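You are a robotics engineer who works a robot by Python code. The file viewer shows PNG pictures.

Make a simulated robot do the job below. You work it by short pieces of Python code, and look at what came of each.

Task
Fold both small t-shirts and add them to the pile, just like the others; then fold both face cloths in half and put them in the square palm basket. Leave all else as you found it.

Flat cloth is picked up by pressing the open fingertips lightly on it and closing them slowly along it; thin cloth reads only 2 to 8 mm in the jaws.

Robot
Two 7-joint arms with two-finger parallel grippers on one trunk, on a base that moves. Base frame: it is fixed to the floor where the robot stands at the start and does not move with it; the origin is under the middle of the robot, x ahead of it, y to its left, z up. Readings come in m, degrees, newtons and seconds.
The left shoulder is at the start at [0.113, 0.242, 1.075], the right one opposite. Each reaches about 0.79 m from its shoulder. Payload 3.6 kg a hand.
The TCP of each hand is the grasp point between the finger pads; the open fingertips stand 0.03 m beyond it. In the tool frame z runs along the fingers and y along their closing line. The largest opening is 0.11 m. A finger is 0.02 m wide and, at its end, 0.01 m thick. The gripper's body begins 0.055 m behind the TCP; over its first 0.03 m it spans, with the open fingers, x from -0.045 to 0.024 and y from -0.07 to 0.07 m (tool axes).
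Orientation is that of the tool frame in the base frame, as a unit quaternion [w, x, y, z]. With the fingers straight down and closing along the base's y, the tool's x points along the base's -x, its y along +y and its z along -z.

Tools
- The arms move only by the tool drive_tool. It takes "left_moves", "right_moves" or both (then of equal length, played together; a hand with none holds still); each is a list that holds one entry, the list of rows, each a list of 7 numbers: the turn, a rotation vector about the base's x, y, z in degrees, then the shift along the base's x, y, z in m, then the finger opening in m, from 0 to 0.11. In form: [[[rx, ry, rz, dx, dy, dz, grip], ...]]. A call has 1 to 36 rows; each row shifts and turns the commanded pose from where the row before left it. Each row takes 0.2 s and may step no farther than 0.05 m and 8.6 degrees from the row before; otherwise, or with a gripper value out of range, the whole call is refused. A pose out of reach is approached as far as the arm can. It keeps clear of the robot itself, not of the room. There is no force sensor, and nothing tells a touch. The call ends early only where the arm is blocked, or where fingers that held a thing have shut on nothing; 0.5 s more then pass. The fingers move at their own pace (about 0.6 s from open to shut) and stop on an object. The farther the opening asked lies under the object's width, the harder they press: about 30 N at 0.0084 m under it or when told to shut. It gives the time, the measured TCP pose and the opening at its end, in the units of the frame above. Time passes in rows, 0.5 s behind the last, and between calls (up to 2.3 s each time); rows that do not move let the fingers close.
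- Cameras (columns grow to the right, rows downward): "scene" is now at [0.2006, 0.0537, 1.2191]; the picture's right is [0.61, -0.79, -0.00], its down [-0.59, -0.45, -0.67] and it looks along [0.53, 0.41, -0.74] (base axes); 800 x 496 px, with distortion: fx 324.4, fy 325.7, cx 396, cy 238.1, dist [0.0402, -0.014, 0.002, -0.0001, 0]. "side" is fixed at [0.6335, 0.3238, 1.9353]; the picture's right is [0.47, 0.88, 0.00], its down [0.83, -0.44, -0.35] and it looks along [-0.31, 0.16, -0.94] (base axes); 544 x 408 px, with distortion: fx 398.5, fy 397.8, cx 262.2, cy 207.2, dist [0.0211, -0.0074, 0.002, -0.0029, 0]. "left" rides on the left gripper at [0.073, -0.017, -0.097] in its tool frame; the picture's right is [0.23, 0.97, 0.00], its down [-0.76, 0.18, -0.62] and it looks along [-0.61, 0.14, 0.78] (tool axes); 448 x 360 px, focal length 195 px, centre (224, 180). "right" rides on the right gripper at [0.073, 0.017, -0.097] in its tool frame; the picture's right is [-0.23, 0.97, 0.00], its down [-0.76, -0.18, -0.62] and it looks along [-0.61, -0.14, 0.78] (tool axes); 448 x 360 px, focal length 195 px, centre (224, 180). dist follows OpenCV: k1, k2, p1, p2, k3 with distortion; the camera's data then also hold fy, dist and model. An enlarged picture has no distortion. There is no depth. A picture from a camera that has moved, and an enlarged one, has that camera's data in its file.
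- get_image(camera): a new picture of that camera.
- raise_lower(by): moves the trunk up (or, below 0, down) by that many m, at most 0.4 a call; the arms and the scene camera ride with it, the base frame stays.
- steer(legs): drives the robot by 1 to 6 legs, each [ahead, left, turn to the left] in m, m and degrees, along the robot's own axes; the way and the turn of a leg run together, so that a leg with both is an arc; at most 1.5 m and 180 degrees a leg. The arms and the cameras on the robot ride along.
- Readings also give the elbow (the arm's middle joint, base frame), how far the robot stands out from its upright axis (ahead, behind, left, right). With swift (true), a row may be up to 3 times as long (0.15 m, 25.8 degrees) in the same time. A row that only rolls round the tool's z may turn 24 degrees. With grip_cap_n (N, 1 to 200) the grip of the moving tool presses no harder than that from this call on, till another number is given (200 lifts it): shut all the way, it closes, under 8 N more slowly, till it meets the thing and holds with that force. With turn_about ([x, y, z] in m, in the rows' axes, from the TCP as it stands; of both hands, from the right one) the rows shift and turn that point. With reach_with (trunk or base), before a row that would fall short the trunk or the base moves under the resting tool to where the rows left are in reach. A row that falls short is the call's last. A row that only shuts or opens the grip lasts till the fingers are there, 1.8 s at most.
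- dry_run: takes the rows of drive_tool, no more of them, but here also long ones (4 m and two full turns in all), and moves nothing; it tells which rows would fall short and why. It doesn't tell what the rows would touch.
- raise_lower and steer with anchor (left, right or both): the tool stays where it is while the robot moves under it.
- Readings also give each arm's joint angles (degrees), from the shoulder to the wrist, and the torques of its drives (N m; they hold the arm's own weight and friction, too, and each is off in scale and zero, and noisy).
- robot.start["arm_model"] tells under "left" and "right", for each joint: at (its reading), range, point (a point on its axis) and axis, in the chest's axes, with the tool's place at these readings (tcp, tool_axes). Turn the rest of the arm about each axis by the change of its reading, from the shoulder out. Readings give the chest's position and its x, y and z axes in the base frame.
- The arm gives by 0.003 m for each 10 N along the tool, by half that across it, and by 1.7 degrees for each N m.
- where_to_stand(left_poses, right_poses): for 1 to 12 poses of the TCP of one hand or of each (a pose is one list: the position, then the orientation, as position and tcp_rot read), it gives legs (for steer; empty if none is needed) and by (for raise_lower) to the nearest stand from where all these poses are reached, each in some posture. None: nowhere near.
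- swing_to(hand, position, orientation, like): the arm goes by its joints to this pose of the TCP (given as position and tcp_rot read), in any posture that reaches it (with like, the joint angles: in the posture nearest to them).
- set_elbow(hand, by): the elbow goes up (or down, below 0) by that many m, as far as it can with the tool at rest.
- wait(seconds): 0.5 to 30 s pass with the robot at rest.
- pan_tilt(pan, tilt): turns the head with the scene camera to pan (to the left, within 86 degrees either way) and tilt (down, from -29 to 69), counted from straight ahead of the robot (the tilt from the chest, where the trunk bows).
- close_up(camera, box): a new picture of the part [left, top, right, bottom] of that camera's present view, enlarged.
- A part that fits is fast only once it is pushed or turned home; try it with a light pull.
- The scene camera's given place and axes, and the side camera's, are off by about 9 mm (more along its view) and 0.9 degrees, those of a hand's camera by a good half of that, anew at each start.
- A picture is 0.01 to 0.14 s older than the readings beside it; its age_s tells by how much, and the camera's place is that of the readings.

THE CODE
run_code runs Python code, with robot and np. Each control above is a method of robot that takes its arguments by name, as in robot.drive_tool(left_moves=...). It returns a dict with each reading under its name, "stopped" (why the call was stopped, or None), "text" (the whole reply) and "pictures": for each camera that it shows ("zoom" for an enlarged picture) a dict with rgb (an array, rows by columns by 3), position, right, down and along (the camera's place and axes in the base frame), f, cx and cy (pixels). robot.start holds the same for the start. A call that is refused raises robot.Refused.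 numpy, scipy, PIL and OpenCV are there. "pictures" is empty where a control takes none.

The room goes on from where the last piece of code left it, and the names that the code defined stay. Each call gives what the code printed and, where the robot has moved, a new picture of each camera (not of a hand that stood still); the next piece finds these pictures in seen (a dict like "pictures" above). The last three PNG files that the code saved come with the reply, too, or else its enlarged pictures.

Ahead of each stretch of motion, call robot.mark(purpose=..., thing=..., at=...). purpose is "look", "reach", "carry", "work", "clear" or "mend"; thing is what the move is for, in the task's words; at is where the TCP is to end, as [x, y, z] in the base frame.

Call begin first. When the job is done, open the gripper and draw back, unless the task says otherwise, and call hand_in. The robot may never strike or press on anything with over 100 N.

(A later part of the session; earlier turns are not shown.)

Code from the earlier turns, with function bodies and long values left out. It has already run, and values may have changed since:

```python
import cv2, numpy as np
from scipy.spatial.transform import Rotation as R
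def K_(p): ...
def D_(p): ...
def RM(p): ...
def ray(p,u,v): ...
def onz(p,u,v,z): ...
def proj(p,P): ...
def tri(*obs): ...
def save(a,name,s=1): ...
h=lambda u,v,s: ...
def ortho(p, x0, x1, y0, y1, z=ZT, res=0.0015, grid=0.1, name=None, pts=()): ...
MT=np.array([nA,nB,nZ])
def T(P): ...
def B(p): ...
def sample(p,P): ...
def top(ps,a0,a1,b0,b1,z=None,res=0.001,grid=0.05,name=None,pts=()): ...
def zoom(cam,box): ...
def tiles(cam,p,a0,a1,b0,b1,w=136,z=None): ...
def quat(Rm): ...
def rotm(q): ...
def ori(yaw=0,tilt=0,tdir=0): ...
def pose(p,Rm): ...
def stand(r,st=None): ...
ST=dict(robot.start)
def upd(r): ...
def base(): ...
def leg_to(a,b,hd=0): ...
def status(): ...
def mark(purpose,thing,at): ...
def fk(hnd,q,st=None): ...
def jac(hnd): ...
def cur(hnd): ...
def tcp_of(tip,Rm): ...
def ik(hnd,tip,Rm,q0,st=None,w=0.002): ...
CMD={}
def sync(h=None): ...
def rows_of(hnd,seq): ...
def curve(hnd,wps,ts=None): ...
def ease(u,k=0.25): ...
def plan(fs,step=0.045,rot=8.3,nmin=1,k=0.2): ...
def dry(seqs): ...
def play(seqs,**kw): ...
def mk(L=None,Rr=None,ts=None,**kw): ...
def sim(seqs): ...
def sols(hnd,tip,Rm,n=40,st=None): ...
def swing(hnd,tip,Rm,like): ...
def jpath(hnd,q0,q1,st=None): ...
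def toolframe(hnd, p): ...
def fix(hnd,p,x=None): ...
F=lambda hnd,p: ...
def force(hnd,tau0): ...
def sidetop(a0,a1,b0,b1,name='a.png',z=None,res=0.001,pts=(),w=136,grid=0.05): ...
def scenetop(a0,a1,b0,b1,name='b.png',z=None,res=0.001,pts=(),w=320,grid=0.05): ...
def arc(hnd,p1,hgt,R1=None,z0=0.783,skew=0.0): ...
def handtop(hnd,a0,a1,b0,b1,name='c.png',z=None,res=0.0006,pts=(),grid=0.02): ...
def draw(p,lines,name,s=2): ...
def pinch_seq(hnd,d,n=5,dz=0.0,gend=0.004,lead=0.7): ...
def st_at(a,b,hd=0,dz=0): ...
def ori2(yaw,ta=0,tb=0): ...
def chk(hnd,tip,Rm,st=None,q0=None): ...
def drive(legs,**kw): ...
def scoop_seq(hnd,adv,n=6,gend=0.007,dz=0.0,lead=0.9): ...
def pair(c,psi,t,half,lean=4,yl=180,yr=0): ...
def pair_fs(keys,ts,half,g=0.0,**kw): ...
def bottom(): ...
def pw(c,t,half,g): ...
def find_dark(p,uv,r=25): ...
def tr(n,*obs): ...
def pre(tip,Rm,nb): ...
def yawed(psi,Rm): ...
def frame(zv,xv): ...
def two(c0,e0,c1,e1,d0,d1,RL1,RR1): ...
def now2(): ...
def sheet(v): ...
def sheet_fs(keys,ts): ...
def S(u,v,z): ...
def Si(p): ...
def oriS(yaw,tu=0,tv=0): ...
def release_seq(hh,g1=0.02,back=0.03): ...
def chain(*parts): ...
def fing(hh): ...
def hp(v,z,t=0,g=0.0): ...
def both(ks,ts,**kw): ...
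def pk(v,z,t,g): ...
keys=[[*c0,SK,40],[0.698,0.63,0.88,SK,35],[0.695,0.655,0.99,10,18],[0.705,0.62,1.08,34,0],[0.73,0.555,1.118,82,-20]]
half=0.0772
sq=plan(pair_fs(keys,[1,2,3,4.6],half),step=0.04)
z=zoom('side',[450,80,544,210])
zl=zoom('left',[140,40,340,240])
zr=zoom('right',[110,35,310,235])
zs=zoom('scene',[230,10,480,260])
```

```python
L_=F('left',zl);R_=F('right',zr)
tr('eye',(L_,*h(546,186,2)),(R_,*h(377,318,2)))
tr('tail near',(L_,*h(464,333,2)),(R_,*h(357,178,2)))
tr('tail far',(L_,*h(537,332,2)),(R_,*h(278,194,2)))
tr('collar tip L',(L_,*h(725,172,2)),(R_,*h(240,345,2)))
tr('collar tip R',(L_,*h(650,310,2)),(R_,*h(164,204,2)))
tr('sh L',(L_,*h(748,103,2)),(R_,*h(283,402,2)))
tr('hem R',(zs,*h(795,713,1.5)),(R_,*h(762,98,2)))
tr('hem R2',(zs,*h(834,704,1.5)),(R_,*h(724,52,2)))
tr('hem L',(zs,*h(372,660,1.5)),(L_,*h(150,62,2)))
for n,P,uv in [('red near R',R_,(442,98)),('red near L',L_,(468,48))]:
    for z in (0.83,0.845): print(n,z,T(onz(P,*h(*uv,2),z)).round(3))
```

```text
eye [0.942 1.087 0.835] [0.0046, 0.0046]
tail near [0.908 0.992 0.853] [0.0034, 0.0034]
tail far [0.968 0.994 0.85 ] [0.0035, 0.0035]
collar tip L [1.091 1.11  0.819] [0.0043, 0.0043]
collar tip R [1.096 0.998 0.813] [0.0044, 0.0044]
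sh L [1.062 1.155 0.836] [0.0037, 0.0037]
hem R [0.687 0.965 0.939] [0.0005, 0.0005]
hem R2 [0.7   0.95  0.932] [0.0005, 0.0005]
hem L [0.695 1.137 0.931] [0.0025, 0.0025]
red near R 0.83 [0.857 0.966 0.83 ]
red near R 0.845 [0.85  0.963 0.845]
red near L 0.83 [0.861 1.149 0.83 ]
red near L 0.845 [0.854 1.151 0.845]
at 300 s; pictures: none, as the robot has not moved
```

```python
c0=(np.array(CMD['left'][0])+np.array(CMD['right'][0]))/2; d=np.array(CMD['left'][0])-np.array(CMD['right'][0]); ps=np.degrees(np.arctan2(d[1],d[0])); print(c0,ps)
keys=[[*c0,ps,-20],[0.92,1.054,1.10,90,-45],[1.05,1.057,1.065,90,-60],[1.08,1.057,1.035,90,-63]]
sq=plan(pair_fs(keys,[1.5,2.7,3.5],half),step=0.04); sim(sq); r=dry(sq)
if 'every row' in r['text']:
    mark('carry','folded teal t-shirt',[1.055,1.057,1.05]); play(sq); KP=keys[-1]
    save(zoom('side',[440,60,544,210])['rgb'],'z1.png',1.5)
    for hh in ('left','right'): save(robot.get_image(camera=hh)['pictures'][hh]['rgb'],hh+'.png',1.8)
```

```text
[0.7219 1.0465 1.1176] 89.90583676261039
left 3 [ 125.   31.  -78.   92. -131.  107.  110.] 0.0 elbow [0.55 1.35 1.18]
left 7 [ 113.   21.  -75.   69. -143.   77.  112.] 0.0 elbow [0.59 1.31 1.12]
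left 11 [ 105.    9.  -72.   44. -146.   53.  111.] 0.0 elbow [0.61 1.25 1.09]
left 13 [ 104.    8.  -71.   43. -146.   51.  111.] 0.0 elbow [0.62 1.24 1.08]
right 3 [ 118.   13.  -66.   88.  119. -138.   38.] 0.0 elbow [0.68 0.7  1.16]
right 7 [ 108.    8.  -67.   69.   70. -102.    2.] 0.0 elbow [0.69 0.73 1.11]
right 11 [106.   3. -74.  48.  50. -72. -10.] 0.0 elbow [0.68 0.76 1.09]
right 13 [105.   2. -75.  46.  49. -70. -10.] 0.0 elbow [0.68 0.76 1.08]
14 rows: every row is in reach
left cmd [1.08   1.1342 1.035 ] is [1.0798 1.1334 1.035 ] gap 0.007 tau [21.57, 0.55, 5.44, 1.53]
right cmd [1.08   0.9798 1.035 ] is [1.0801 0.9787 1.0339] gap 0.0076 tau [25.6, -0.13, 4.11, 1.97]
at 304 s; pictures: scene, right, left, side, z1.png, left.png, right.png
```

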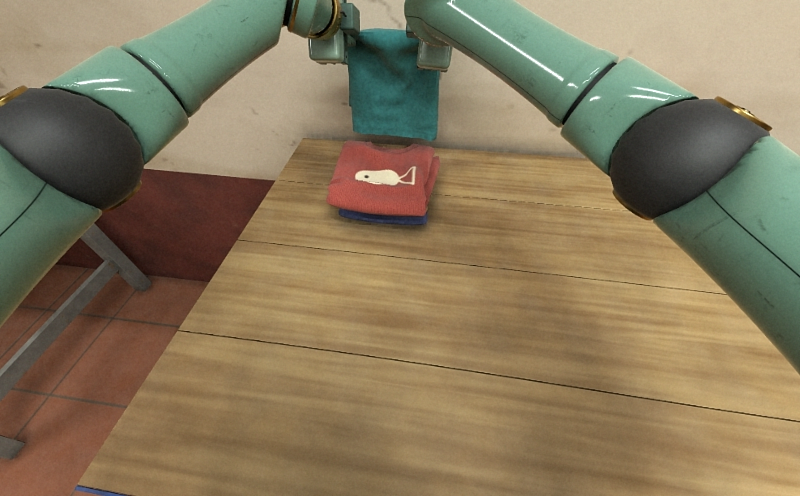

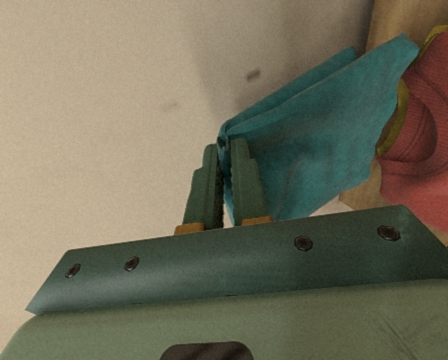

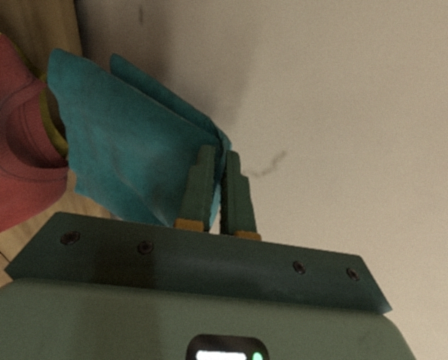

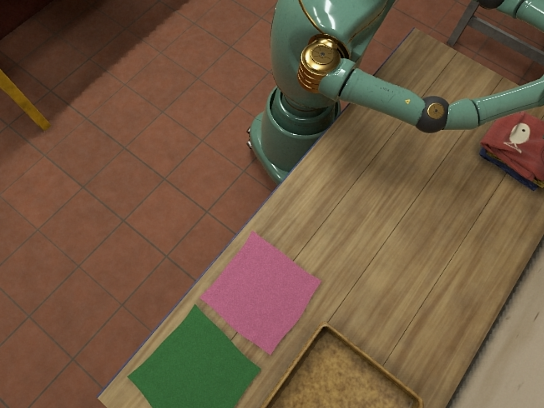

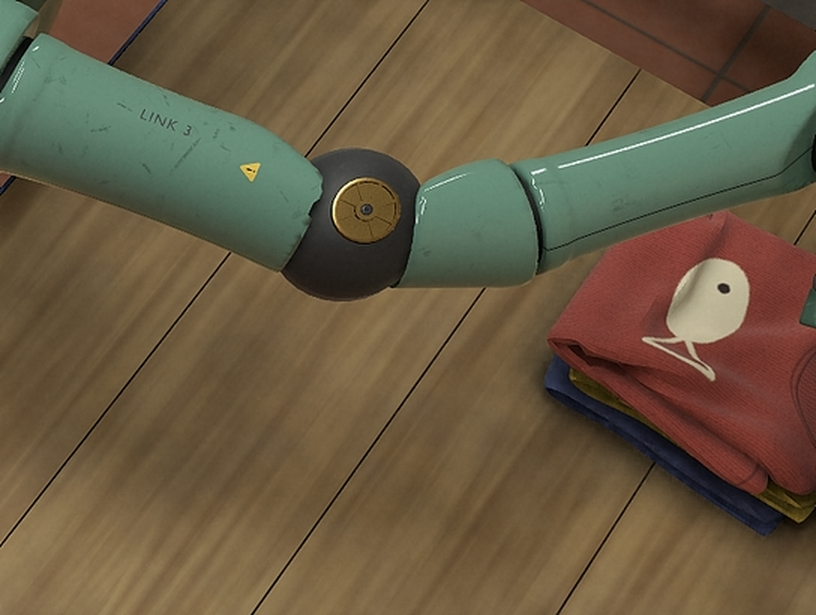

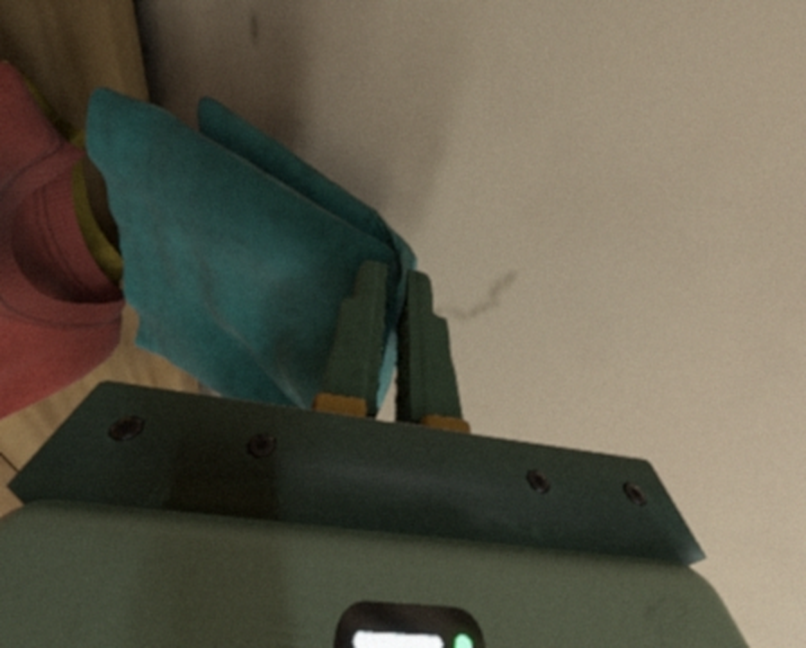

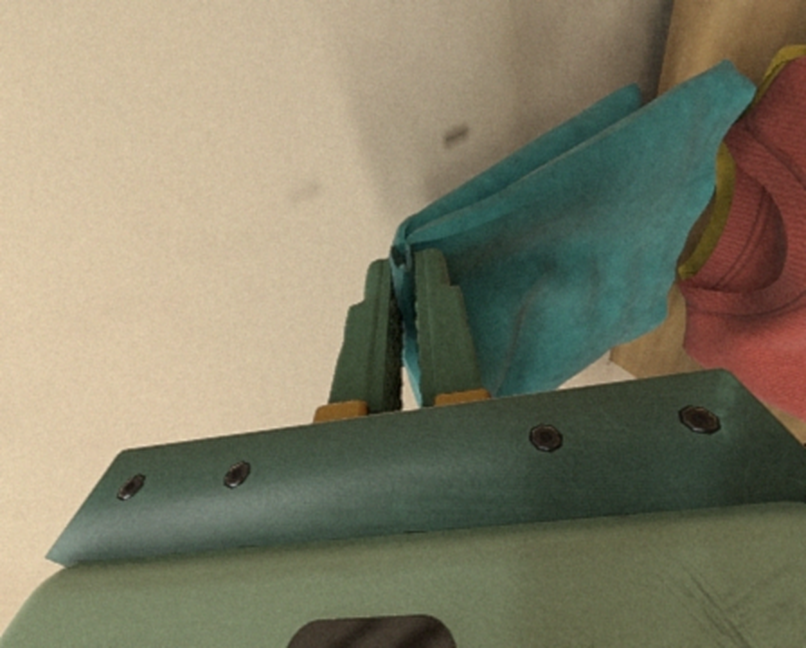

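```python
L_=F('left',seen['left']);R_=F('right',seen['right']); zs=zoom('scene',[310,90,470,235]); save(zs['rgb'],'zs.png',1.4); print(zs['rgb'].shape)
tr('hem R',(L_,*h(138,344,1.8)),(R_,*h(726,62,1.8)))
tr('hem L',(L_,*h(98,89,1.8)),(R_,*h(668,318,1.8)))
tr('hem R s',(seen['scene'],436,140),(R_,*h(726,62,1.8)))
tr('hem L s',(seen['scene'],354,132),(L_,*h(98,89,1.8)))
```

```text
(499, 800, 3)
hem R [1.078 0.962 0.845] [0.0067, 0.0067]
hem L [1.089 1.143 0.833] [0.0055, 0.0055]
hem R s [1.09  0.962 0.836] [0.002, 0.002]
hem L s [1.092 1.144 0.838] [0.0006, 0.0006]
at 304 s; pictures: zs.png
```

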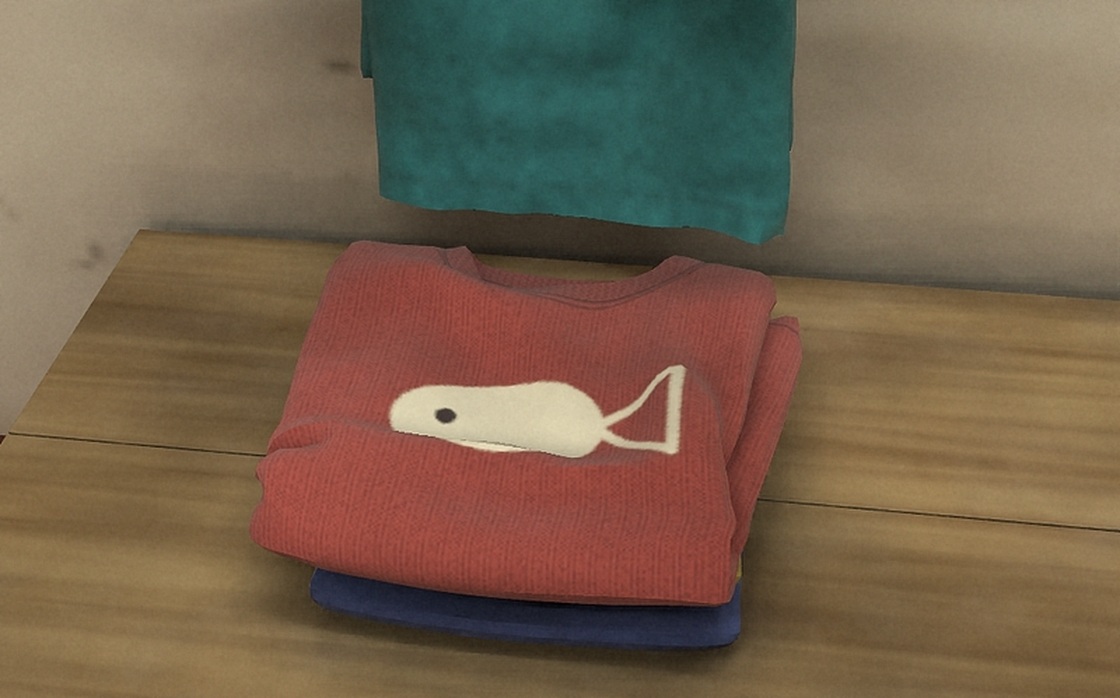

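```python
keys=[KP,[1.062,1.059,1.016,90,-63],[1.005,1.06,0.978,90,-61],[0.95,1.06,0.932,90,-58],[0.913,1.06,0.897,90,-56]]
sq=plan(pair_fs(keys,[0.6,2,3.4,4.5],half),step=0.025); sim(sq); r=dry(sq)
k=[0.893,1.06,0.868,90,-55]
for i,hh in enumerate(('left','right')):
    p,Rm=pair(k[:3],k[3],k[4],half)[i]; chk(hh,p.round(3),Rm)
```

```text
left 3 [  98.   19.  -73.   67. -157.   59.  123.] 0.0 elbow [0.6  1.3  1.05]
left 7 [  99.   31.  -86.   90. -162.   65.  140.] 0.0 elbow [0.57 1.36 1.05]
left 11 [ 114.   33. -113.  101. -162.   58.  165.] 0.0 elbow [0.56 1.37 1.11]
right 3 [ 95.   7. -67.  66.  43. -85.  -1.] 0.0 elbow [0.69 0.73 1.03]
right 7 [  85.   12.  -67.   87.   45. -101.   12.] 0.0 elbow [0.68 0.71 0.98]
right 11 [  79.   14.  -68.   96.   46. -108.   18.] 0.0 elbow [0.66 0.7  0.95]
12 rows: every row is in reach
left [0.893 1.137 0.868] [ 116.   32. -118.  103. -162.   57.  170.] err 0.72 elbow [0.56 1.36 1.12]
right [0.893 0.983 0.868] [  73.   13.  -66.   98.   42. -110.   19.] err 0.0 elbow [0.65 0.7  0.92]
at 304 s; pictures: scene, side
```

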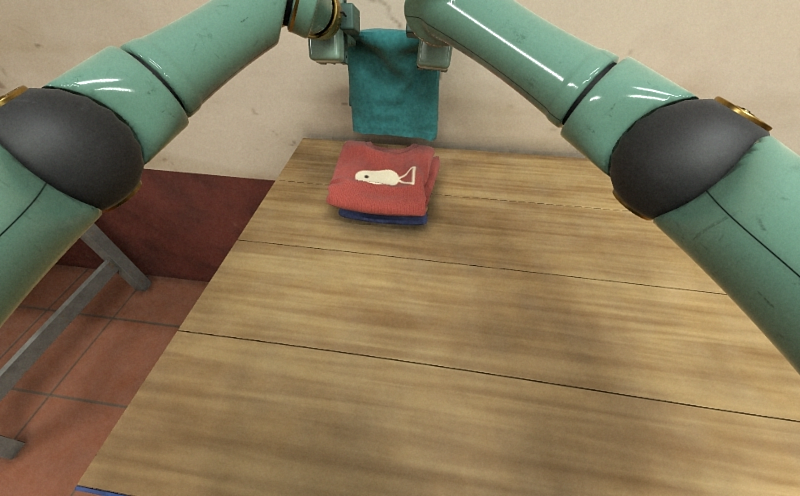

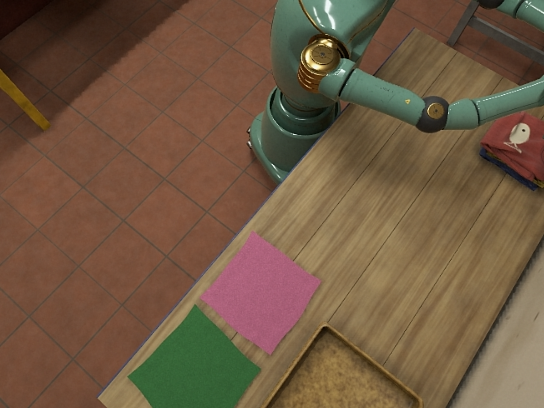

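```python
keys=[KP,[1.062,1.059,1.016,90,-62],[1.005,1.06,0.978,90,-57],[0.95,1.06,0.932,90,-51],[0.913,1.06,0.897,90,-47]]
sq=plan(pair_fs(keys,[0.6,2,3.4,4.5],half),step=0.025); sim(sq); r=dry(sq)
if 'every row' in r['text']:
    mark('carry','folded teal t-shirt',[0.89,1.06,0.917]); play(sq); KP=keys[-1]; status()
    save(zoom('side',[440,60,544,210])['rgb'],'z1.png',1.5)
    for hh in ('left','right'): save(robot.get_image(camera=hh)['pictures'][hh]['rgb'],hh+'.png',1.8)
```

```text
left 3 [  99.   18.  -73.   65. -154.   61.  120.] 0.0 elbow [0.6  1.3  1.06]
left 7 [  96.   28.  -77.   86. -157.   72.  126.] 0.0 elbow [0.57 1.34 1.04]
left 11 [  93.   33.  -79.   96. -158.   76.  129.] 0.0 elbow [0.56 1.36 1.03]
right 3 [ 95.   7. -66.  64.  46. -86.  -3.] 0.0 elbow [0.69 0.74 1.04]
right 7 [  87.   11.  -65.   83.   54. -103.    9.] 0.0 elbow [0.68 0.71 0.99]
right 11 [  82.   12.  -65.   91.   58. -111.   16.] 0.0 elbow [0.67 0.7  0.97]
12 rows: every row is in reach
left cmd [0.913  1.1372 0.897 ] is [0.9129 1.1368 0.8968] gap 0.007 tau [16.7, 0.24, 7.94, 0.88]
right cmd [0.913  0.9828 0.897 ] is [0.9128 0.9827 0.897 ] gap 0.0076 tau [21.77, -2.46, 5.89, 1.84]
t 307.0 base [0.2291 0.9271 8.5   ] chest [0.3241 0.9398 1.0815]
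left tcp [0.8909 1.1387 0.9171] tip [0.9129 1.1368 0.8968] z [ 0.73 -0.06 -0.68] y [0.68 0.03 0.73] gap 0.007
   q [93.5, 33.0, -79.8, 96.0, -158.4, 76.3, 129.3] tau [16.7, 0.24, 7.94, 0.88, -0.38, -0.48, -0.04] elbow [0.557 1.365 1.027]
right tcp [0.8909 0.981  0.9174] tip [0.9128 0.9827 0.897 ] z [ 0.73  0.06 -0.68] y [-0.68  0.03 -0.73] gap 0.0076
   q [83.2, 12.9, -67.0, 91.6, 59.1, -110.9, 17.8] tau [21.77, -2.46, 5.89, 1.84, -0.38, -0.18, 0.02] elbow [0.673 0.702 0.972]
at 308 s; pictures: scene, right, left, side, z1.png, left.png, right.png
```

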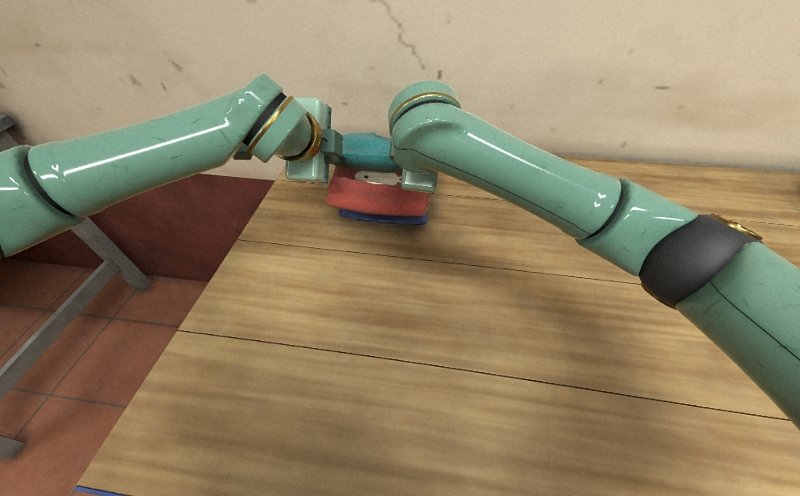

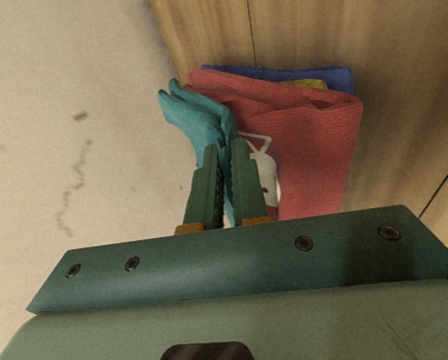

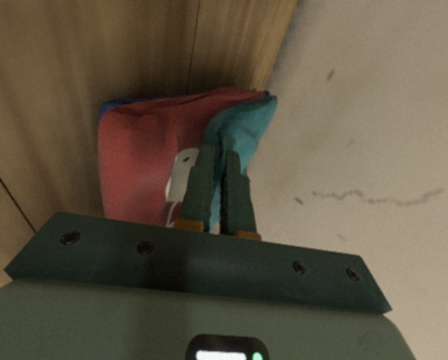

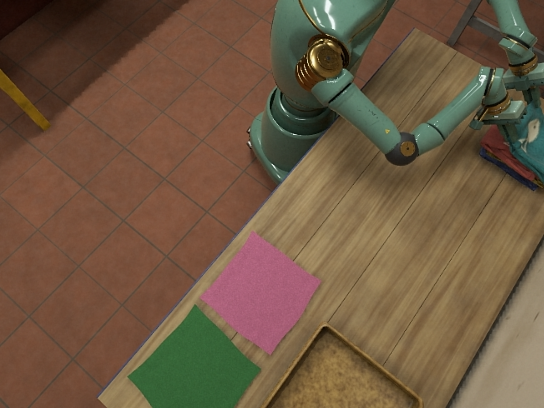

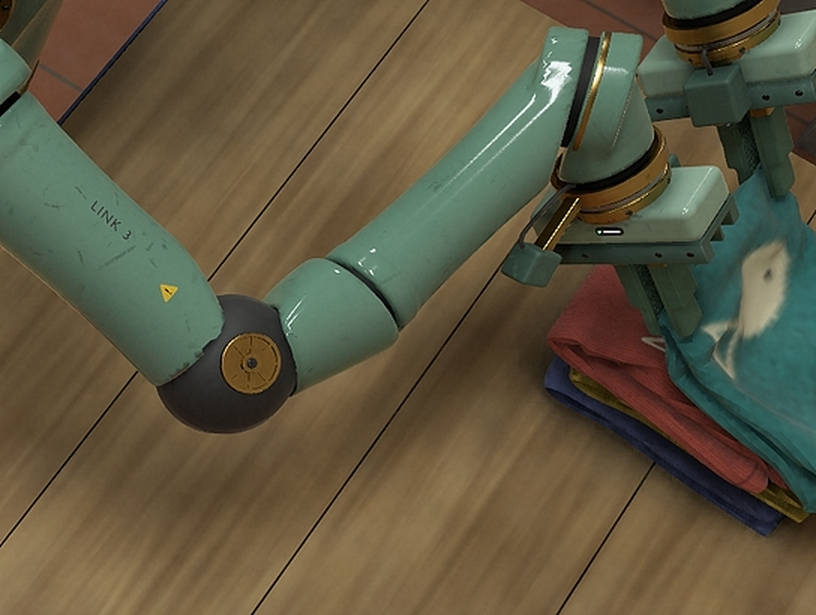

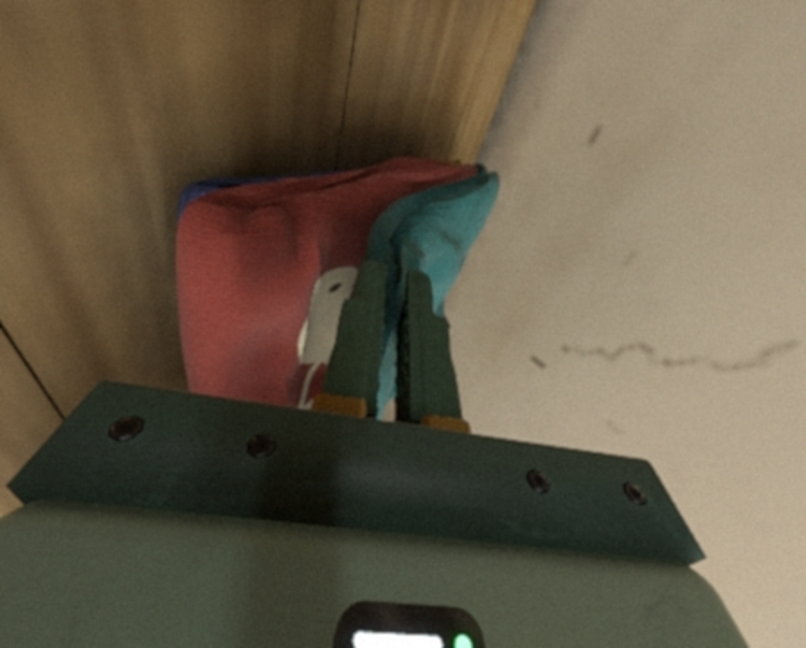

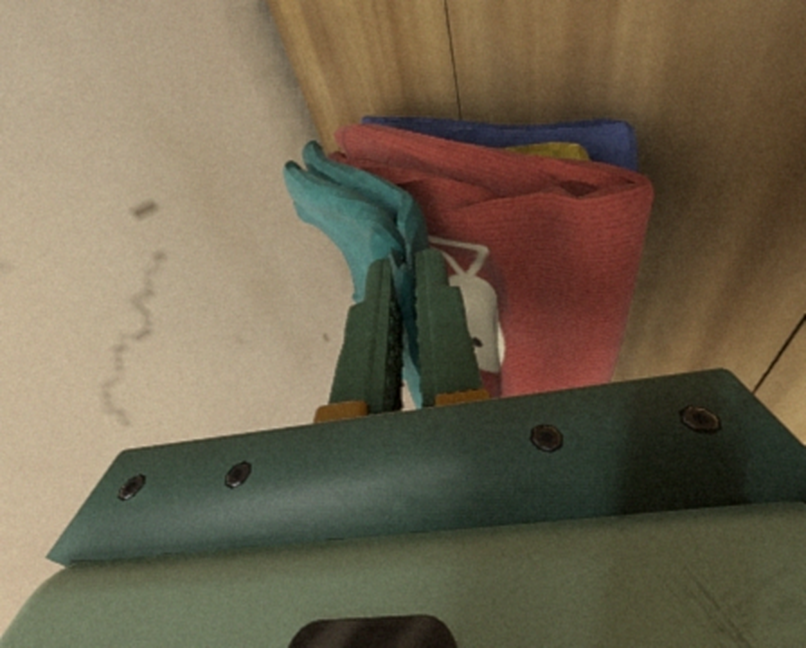

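```python
keys=[KP,[0.899,1.06,0.88,90,-46.5],[0.891,1.06,0.866,90,-46]]
tau0={hh:list(ST[hh+'_joint torques']) for hh in ('left','right')}
sq=plan(pair_fs(keys,[1,2],half),step=0.012); r=dry(sq)
if 'every row' in r['text']:
    mark('carry','folded teal t-shirt',[0.87,1.06,0.887]); play(sq); KP=keys[-1]; print([force(hh,tau0[hh]).round(1) for hh in ('left','right')])
    zs=zoom('side',[470,100,544,200]); save(zs['rgb'],'z1.png',1.8)
    zl=zoom('left',[80,60,320,252]); zr=zoom('right',[140,40,380,232]); save(zl['rgb'],'zl.png',2); save(zr['rgb'],'zr.png',2)
```

```text
5 rows: every row is in reach
left cmd [0.891  1.1372 0.866 ] is [0.8912 1.1362 0.8662] gap 0.0072 tau [15.66, -0.15, 7.47, 1.4]
right cmd [0.891  0.9828 0.866 ] is [0.8906 0.9819 0.8658] gap 0.0076 tau [20.31, -1.49, 5.3, 2.2]
[array([1.9, 0.6, 1. ]), array([6. , 4.8, 0.3])]
at 312 s; pictures: scene, right, left, side, z1.png, zl.png, zr.png
```

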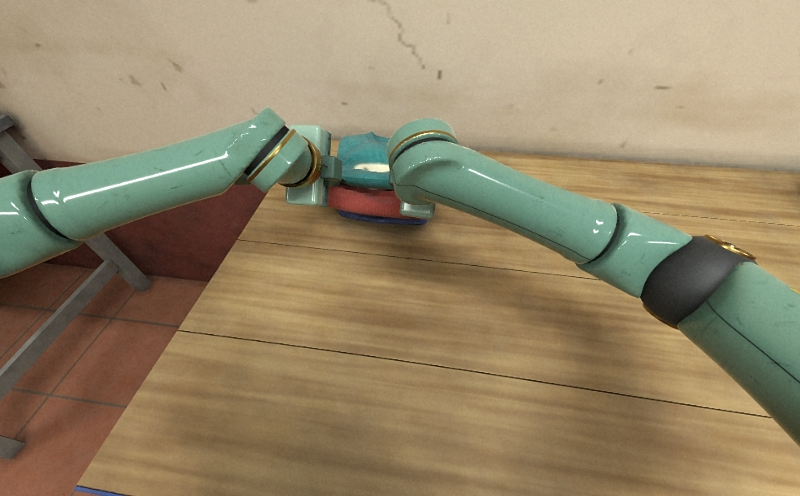

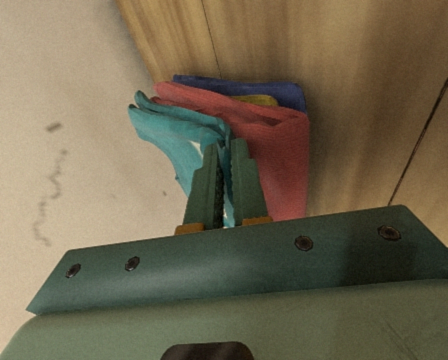

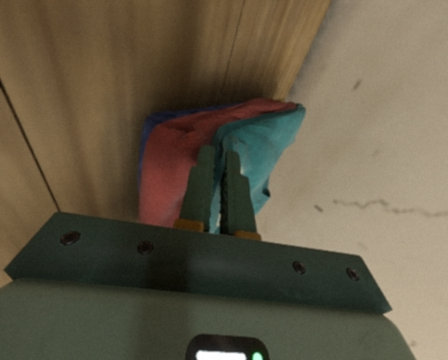

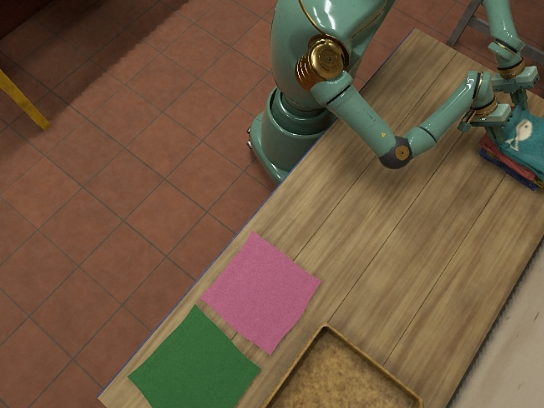

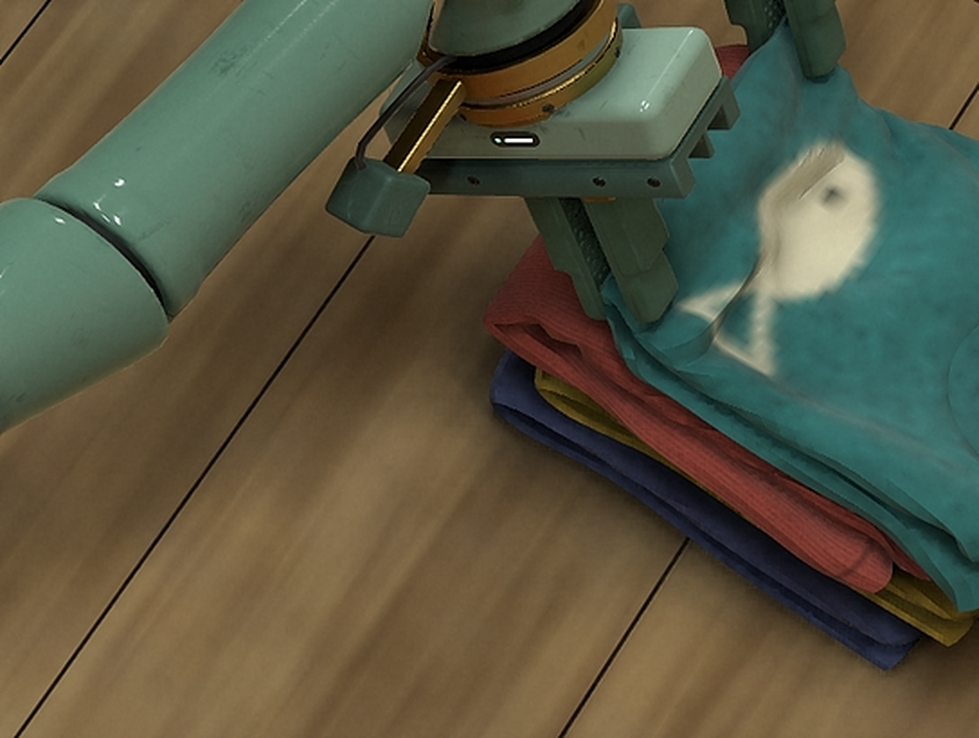

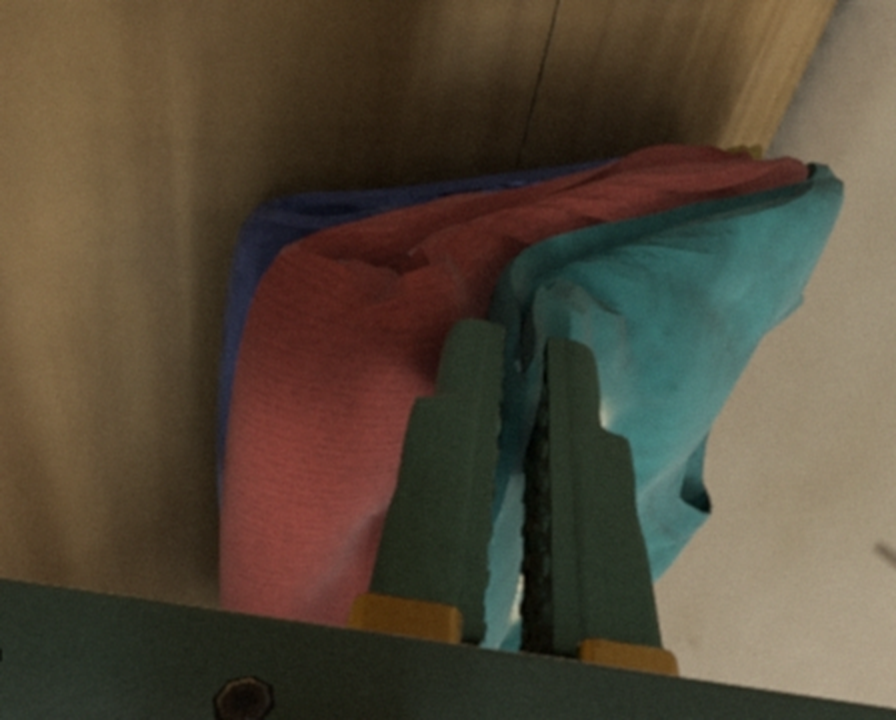

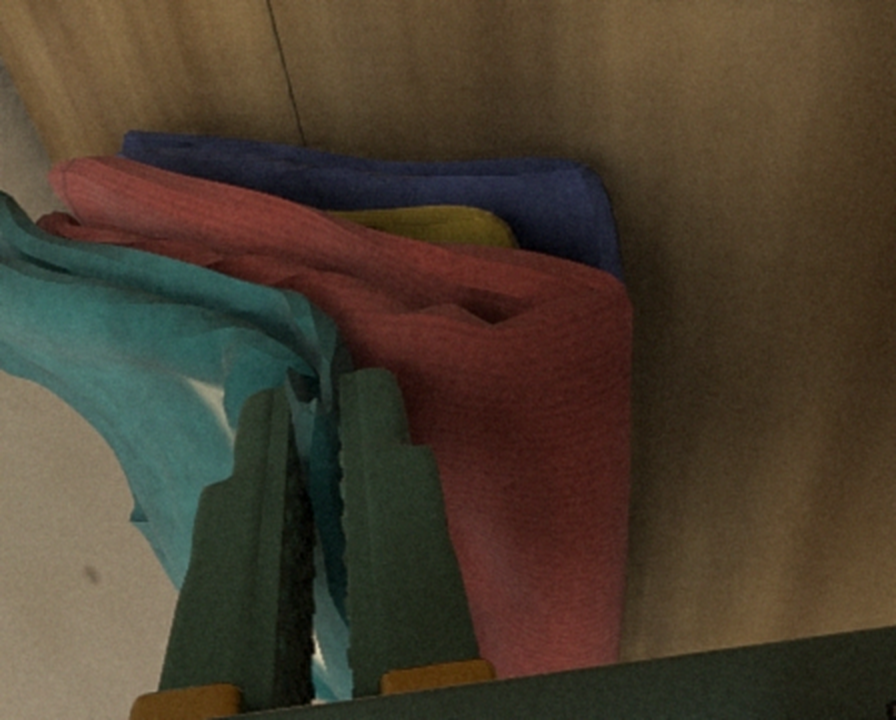

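```python
def open_upper(hh,g1,n=2):
    p,Rm,g=CMD[hh]; p=np.array(p); M=MT@Rm; y=M[:,1]; y=y if y[2]>0 else -y
    return [(p+y*(g1-0.008)/2*(i+1)/n,Rm,0.008+(g1-0.008)*(i+1)/n if i else max(0.018,0.008+(g1-0.008)/n)) for i in range(n)]+[(p+y*(g1-0.008)/2,Rm,g1)]
def shift(hh,d,Rm=None,g=None): return (np.array(CMD[hh][0])+np.array(d),CMD[hh][1] if Rm is None else Rm,CMD[hh][2] if g is None else g)
sq=chain(lambda:plan(pair_fs([KP,[0.886,1.06,0.864,90,-46]],[1],half),step=0.012),
  lambda:{hh:open_upper(hh,0.03) for hh in ('left','right')},
  lambda:mk(L=[shift('left',[-0.03,0,0.002]),shift('left',[-0.065,0,0.008]),shift('left',[-0.11,0.01,0.05],R.from_euler('z',90,degrees=True).as_matrix()@ori2(180,-4,-34))],
            Rr=[shift('right',[-0.03,0,0.002]),shift('right',[-0.065,0,0.008]),shift('right',[-0.11,-0.03,0.05],R.from_euler('z',90,degrees=True).as_matrix()@ori2(0,4,-34))],ts=[1.2,2.2,3.4],step=0.025))
sim(sq); r=dry(sq)
if 'every row' in r['text']:
    mark('clear','folded teal t-shirt',[0.77,1.06,0.94]); play(sq)
    zs=zoom('side',[460,85,544,200]); save(zs['rgb'],'z1.png',1.6)
    zs=zoom('scene',[305,110,465,240]); save(zs['rgb'],'z2.png',1.3)
    save(robot.get_image(camera='right')['pictures']['right']['rgb'],'r.png',2)
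```

```text
right 3 [  80.   14.  -68.   95.   58. -112.   20.] 0.0 elbow [0.67 0.7  0.96]
right 7 [  78.   14.  -68.  102.   61. -120.   27.] 0.0 elbow [0.66 0.69 0.95]
right 11 [  81.   16.  -66.  113.   88. -141.   46.] 0.0 elbow [0.67 0.69 0.96]
right 13 [  88.   19.  -67.  116.  101. -143.   52.] 0.0 elbow [0.68 0.67 1.  ]
left 3 [  91.   35.  -81.  100. -161.   77.  132.] 0.0 elbow [0.55 1.37 1.02]
left 7 [  93.   39.  -85.  108. -162.   79.  137.] 0.0 elbow [0.54 1.39 1.03]
left 11 [ 105.   44.  -90.  119. -150.   86.  137.] 0.0 elbow [0.52 1.41 1.07]
left 13 [ 108.   45.  -88.  119. -143.   90.  133.] 0.0 elbow [0.52 1.41 1.09]
14 rows: every row is in reach
right cmd [0.7836 0.9525 0.9219] is [0.7828 0.9521 0.922 ] gap 0.0297 tau [18.11, -1.36, 5.58, 0.5]
left cmd [0.7836 1.1475 0.9219] is [0.7836 1.1466 0.9221] gap 0.0301 tau [14.52, 0.08, 7.42, -0.29]
at 318 s; pictures: scene, right, left, side, z1.png, z2.png, r.png
```

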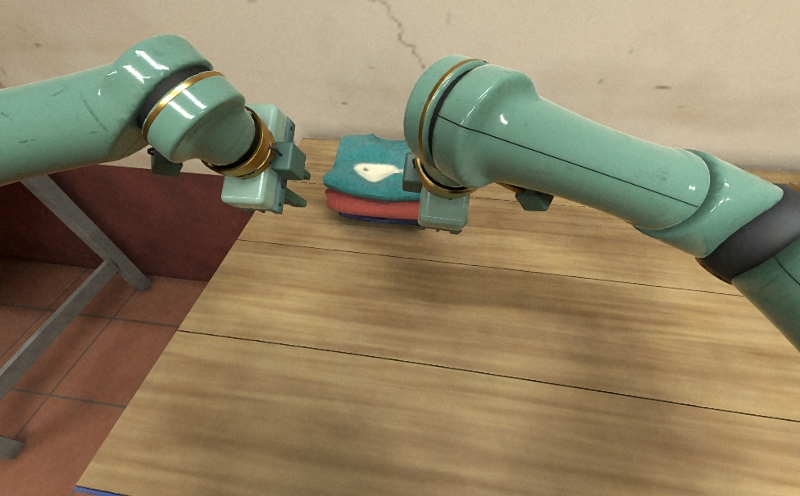

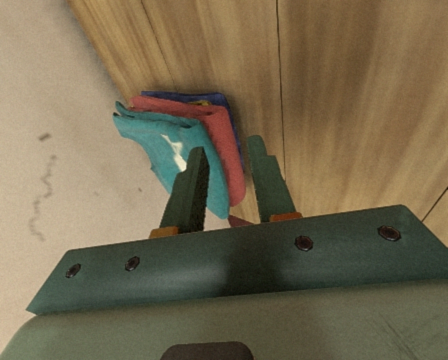

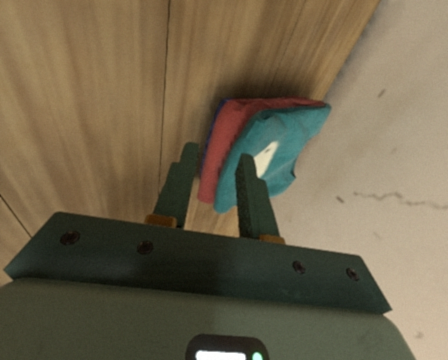

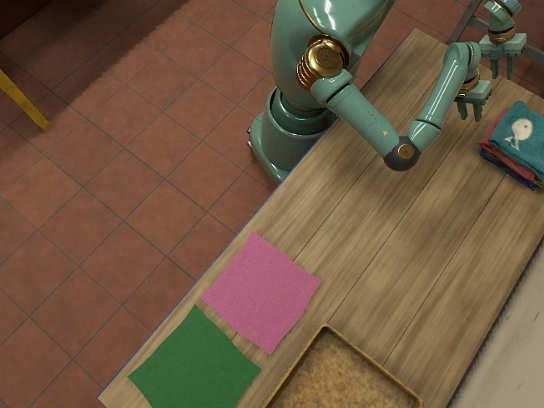

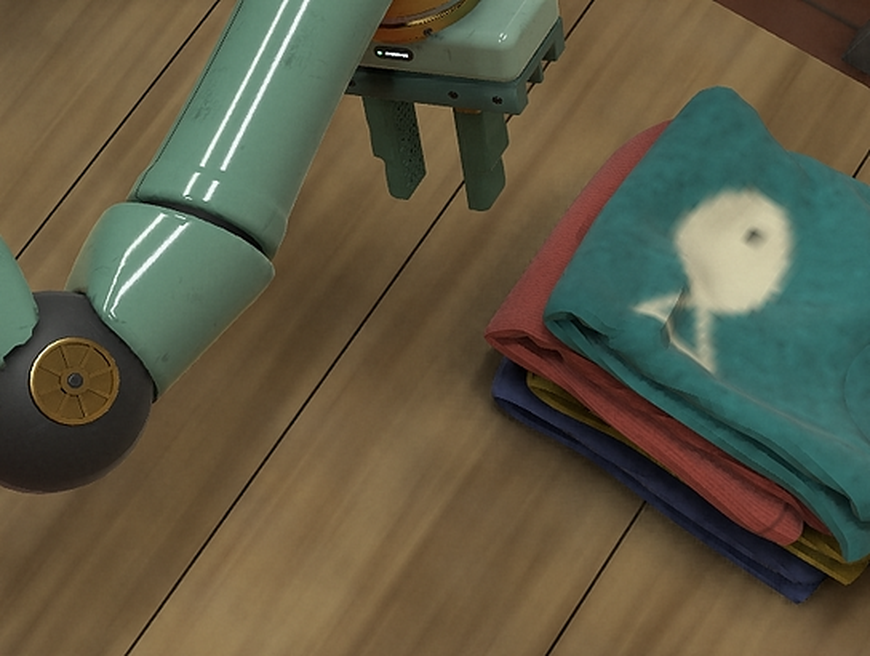

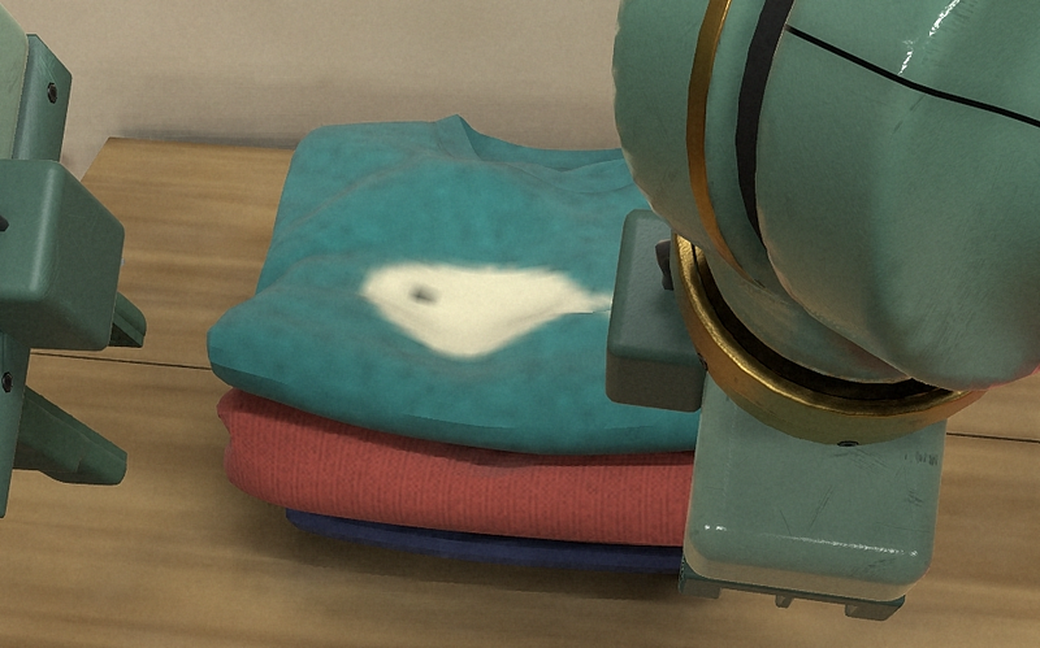

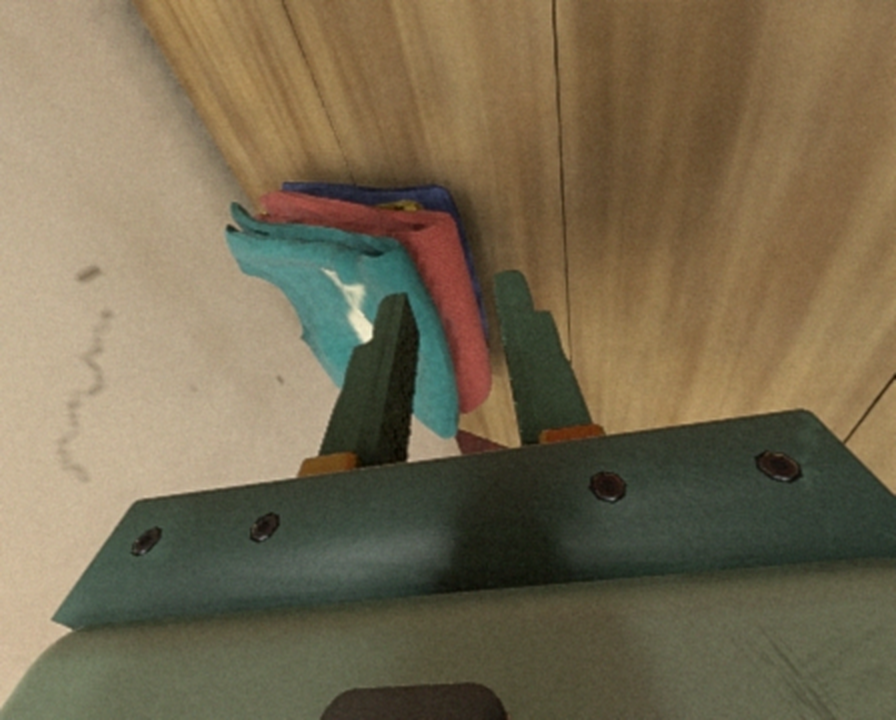

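```python
sidetop(0.42,1.15,-0.28,0.36,'a.png',z=0.781,res=0.0008)
mark('reach','pink face cloth',[0.79,0.15,0.95])
r=drive([leg_to(0.226,0.125,0)]); status()
scenetop(0.42,1.17,-0.30,0.36,'b.png',z=0.781,res=0.0008)
```

```text
base [ 0.2273  0.1242 -0.1   ]
t 322.2 base [ 0.2273  0.1242 -0.1   ] chest [0.3206 0.1223 1.0809]
left tcp [0.7888 0.2635 0.9471] tip [0.8051 0.2591 0.9223] z [ 0.54 -0.15 -0.83] y [ 0.82 -0.11  0.56] gap 0.0301
   q [104.5, 44.7, -83.9, 119.5, -145.2, 93.5, 130.3] tau [13.9, 0.47, 7.65, 0.04, -0.35, -0.36, -0.01] elbow [0.583 0.561 1.077]
right tcp [0.7592 0.0669 0.9468] tip [0.7761 0.0664 0.922 ] z [ 0.56 -0.02 -0.83] y [-0.82  0.14 -0.56] gap 0.0297
   q [89.5, 19.8, -68.4, 116.0, 101.1, -140.2, 51.7] tau [19.11, -1.09, 5.58, 0.77, -0.29, -0.42, 0.06] elbow [ 0.632 -0.202  1.006]
at 322 s; pictures: scene, right, left, side, a.png, b.png
```

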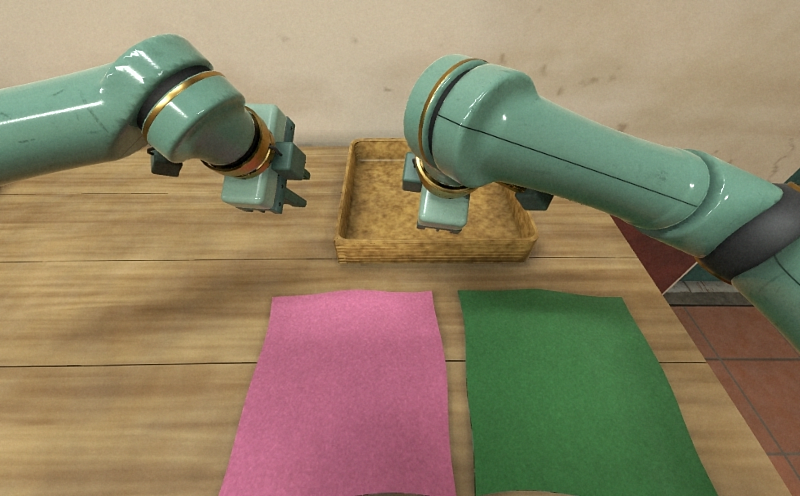

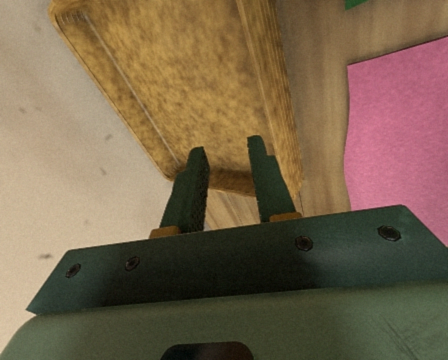

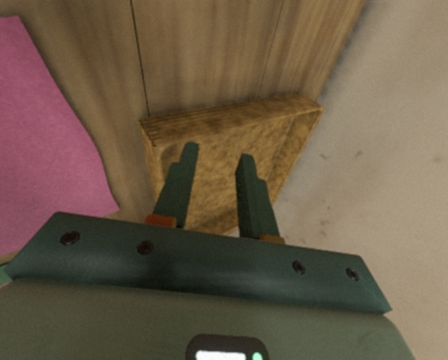

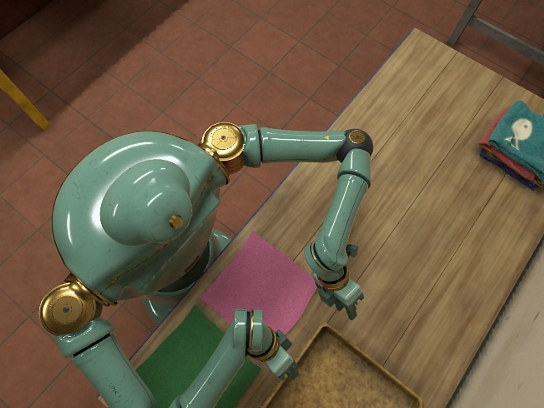

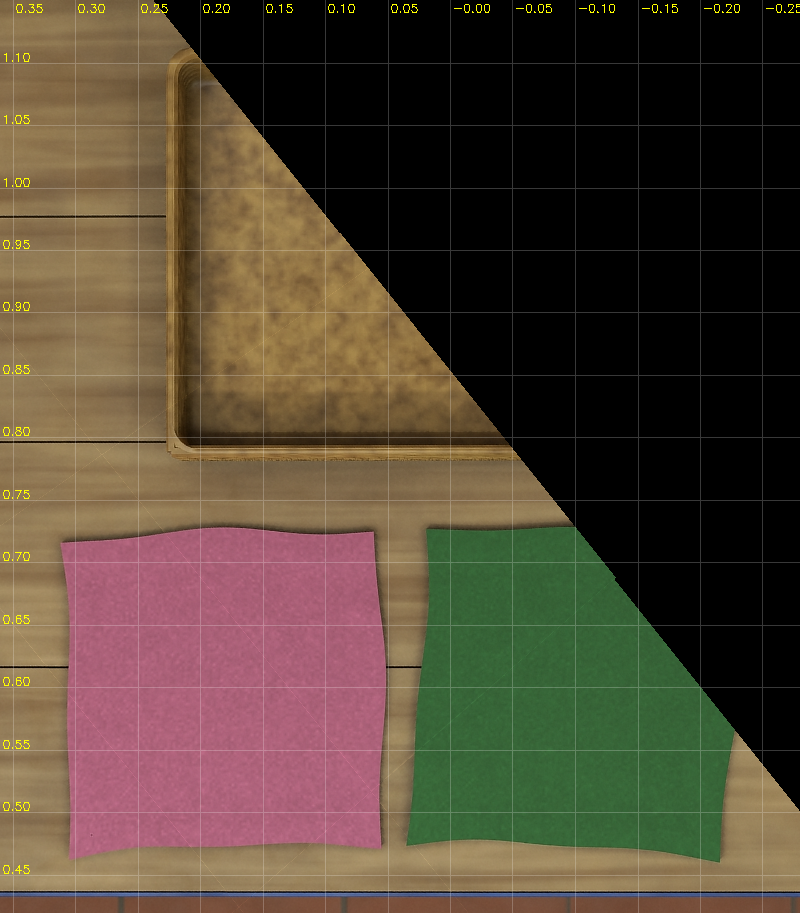

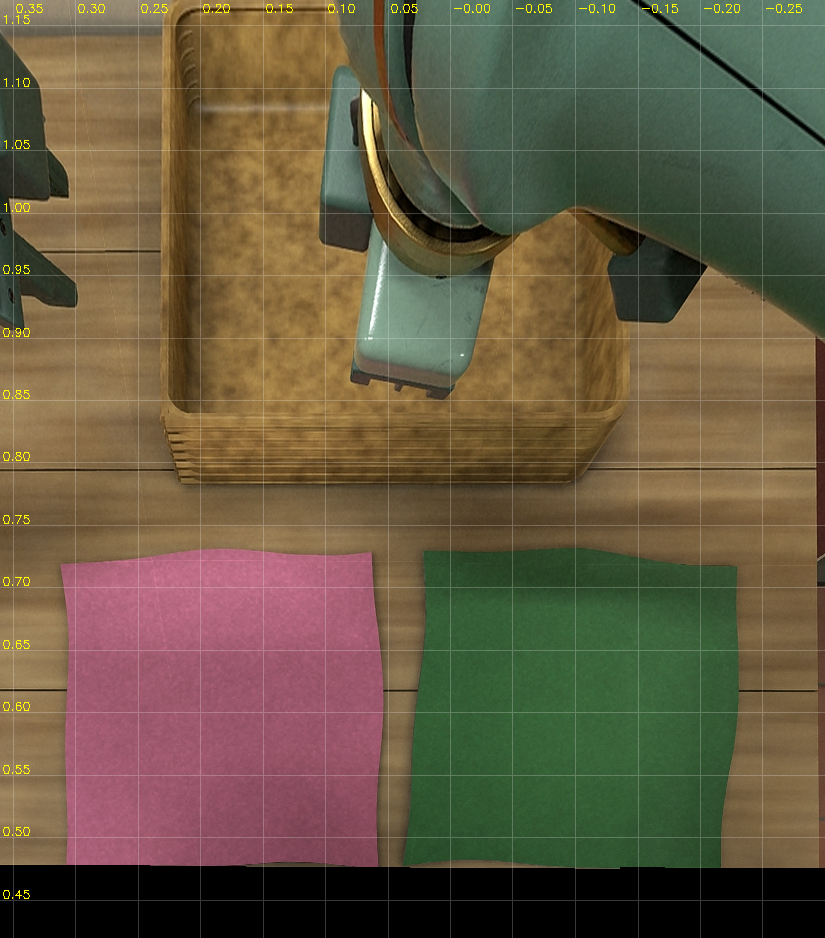

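```python
def cp(k,half,g=0.0,lean=0):
    a_,b_=pair(k[:3],k[3],k[4],half,lean=lean); return (a_[0],a_[1],g),(b_[0],b_[1],g)
hf=0.1075
qs={hh:None for hh in ('left','right')}
for k in [[0.596,0.1785,0.78,91.6,0],[0.62,0.17,0.93,91,0],[0.8,0.11,0.98,90,-20],[1.04,0.06,0.96,90,-50],[1.05,0.06,0.905,90,-50],[0.965,0.06,0.803,90,-42]]:
    for i,hh in enumerate(('left','right')):
        p,Rm,_=cp(k,hf)[i]; qs[hh]=chk(hh,p.round(3),Rm,None,qs[hh])
```

```text
left [0.593 0.286 0.78 ] [  91.   48.  -93.  137. -140.  106.  148.] err 0.0 elbow [0.57 0.57 1.02]
right [0.599 0.071 0.78 ] [  76.   22.  -78.  124.  116. -132.   53.] err 0.0 elbow [ 0.6  -0.21  0.94]
left [0.618 0.277 0.93 ] [ 110.   44.  -80.  132. -119.  121.  138.] err 0.0 elbow [0.58 0.56 1.1 ]
right [0.622 0.063 0.93 ] [ 103.   23.  -73.  121.  145. -132.   56.] err 0.0 elbow [ 0.64 -0.22  1.08]
left [0.8   0.218 0.98 ] [ 118.   28.  -86.  101. -132.  112.  126.] err 0.0 elbow [0.62 0.48 1.14]
right [0.8   0.003 0.98 ] [  98.   26.  -61.  103.  125. -142.   32.] err 0.0 elbow [ 0.63 -0.24  1.06]
left [1.04  0.167 0.96 ] [ 107.    4.  -88.   51. -149.   71.  127.] err 0.0 elbow [0.65 0.36 1.09]
right [ 1.04  -0.048  0.96 ] [ 99.  22. -72.  64.  65. -75. -24.] err 0.0 elbow [ 0.64 -0.21  1.05]
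left [1.05  0.167 0.905] [ 101.    2.  -89.   45. -151.   64.  130.] err 0.0 elbow [0.65 0.34 1.06]
right [ 1.05  -0.048  0.905] [ 94.  20. -74.  60.  60. -67. -25.] err 0.0 elbow [ 0.64 -0.2   1.03]
left [0.965 0.167 0.803] [  95.   11.  -94.   69. -158.   73.  142.] err 0.0 elbow [0.65 0.39 1.02]
right [ 0.965 -0.048  0.803] [ 85.  29. -78.  80.  58. -74. -11.] err 0.0 elbow [ 0.61 -0.25  0.98]
at 322 s; pictures: none, as the robot has not moved
```

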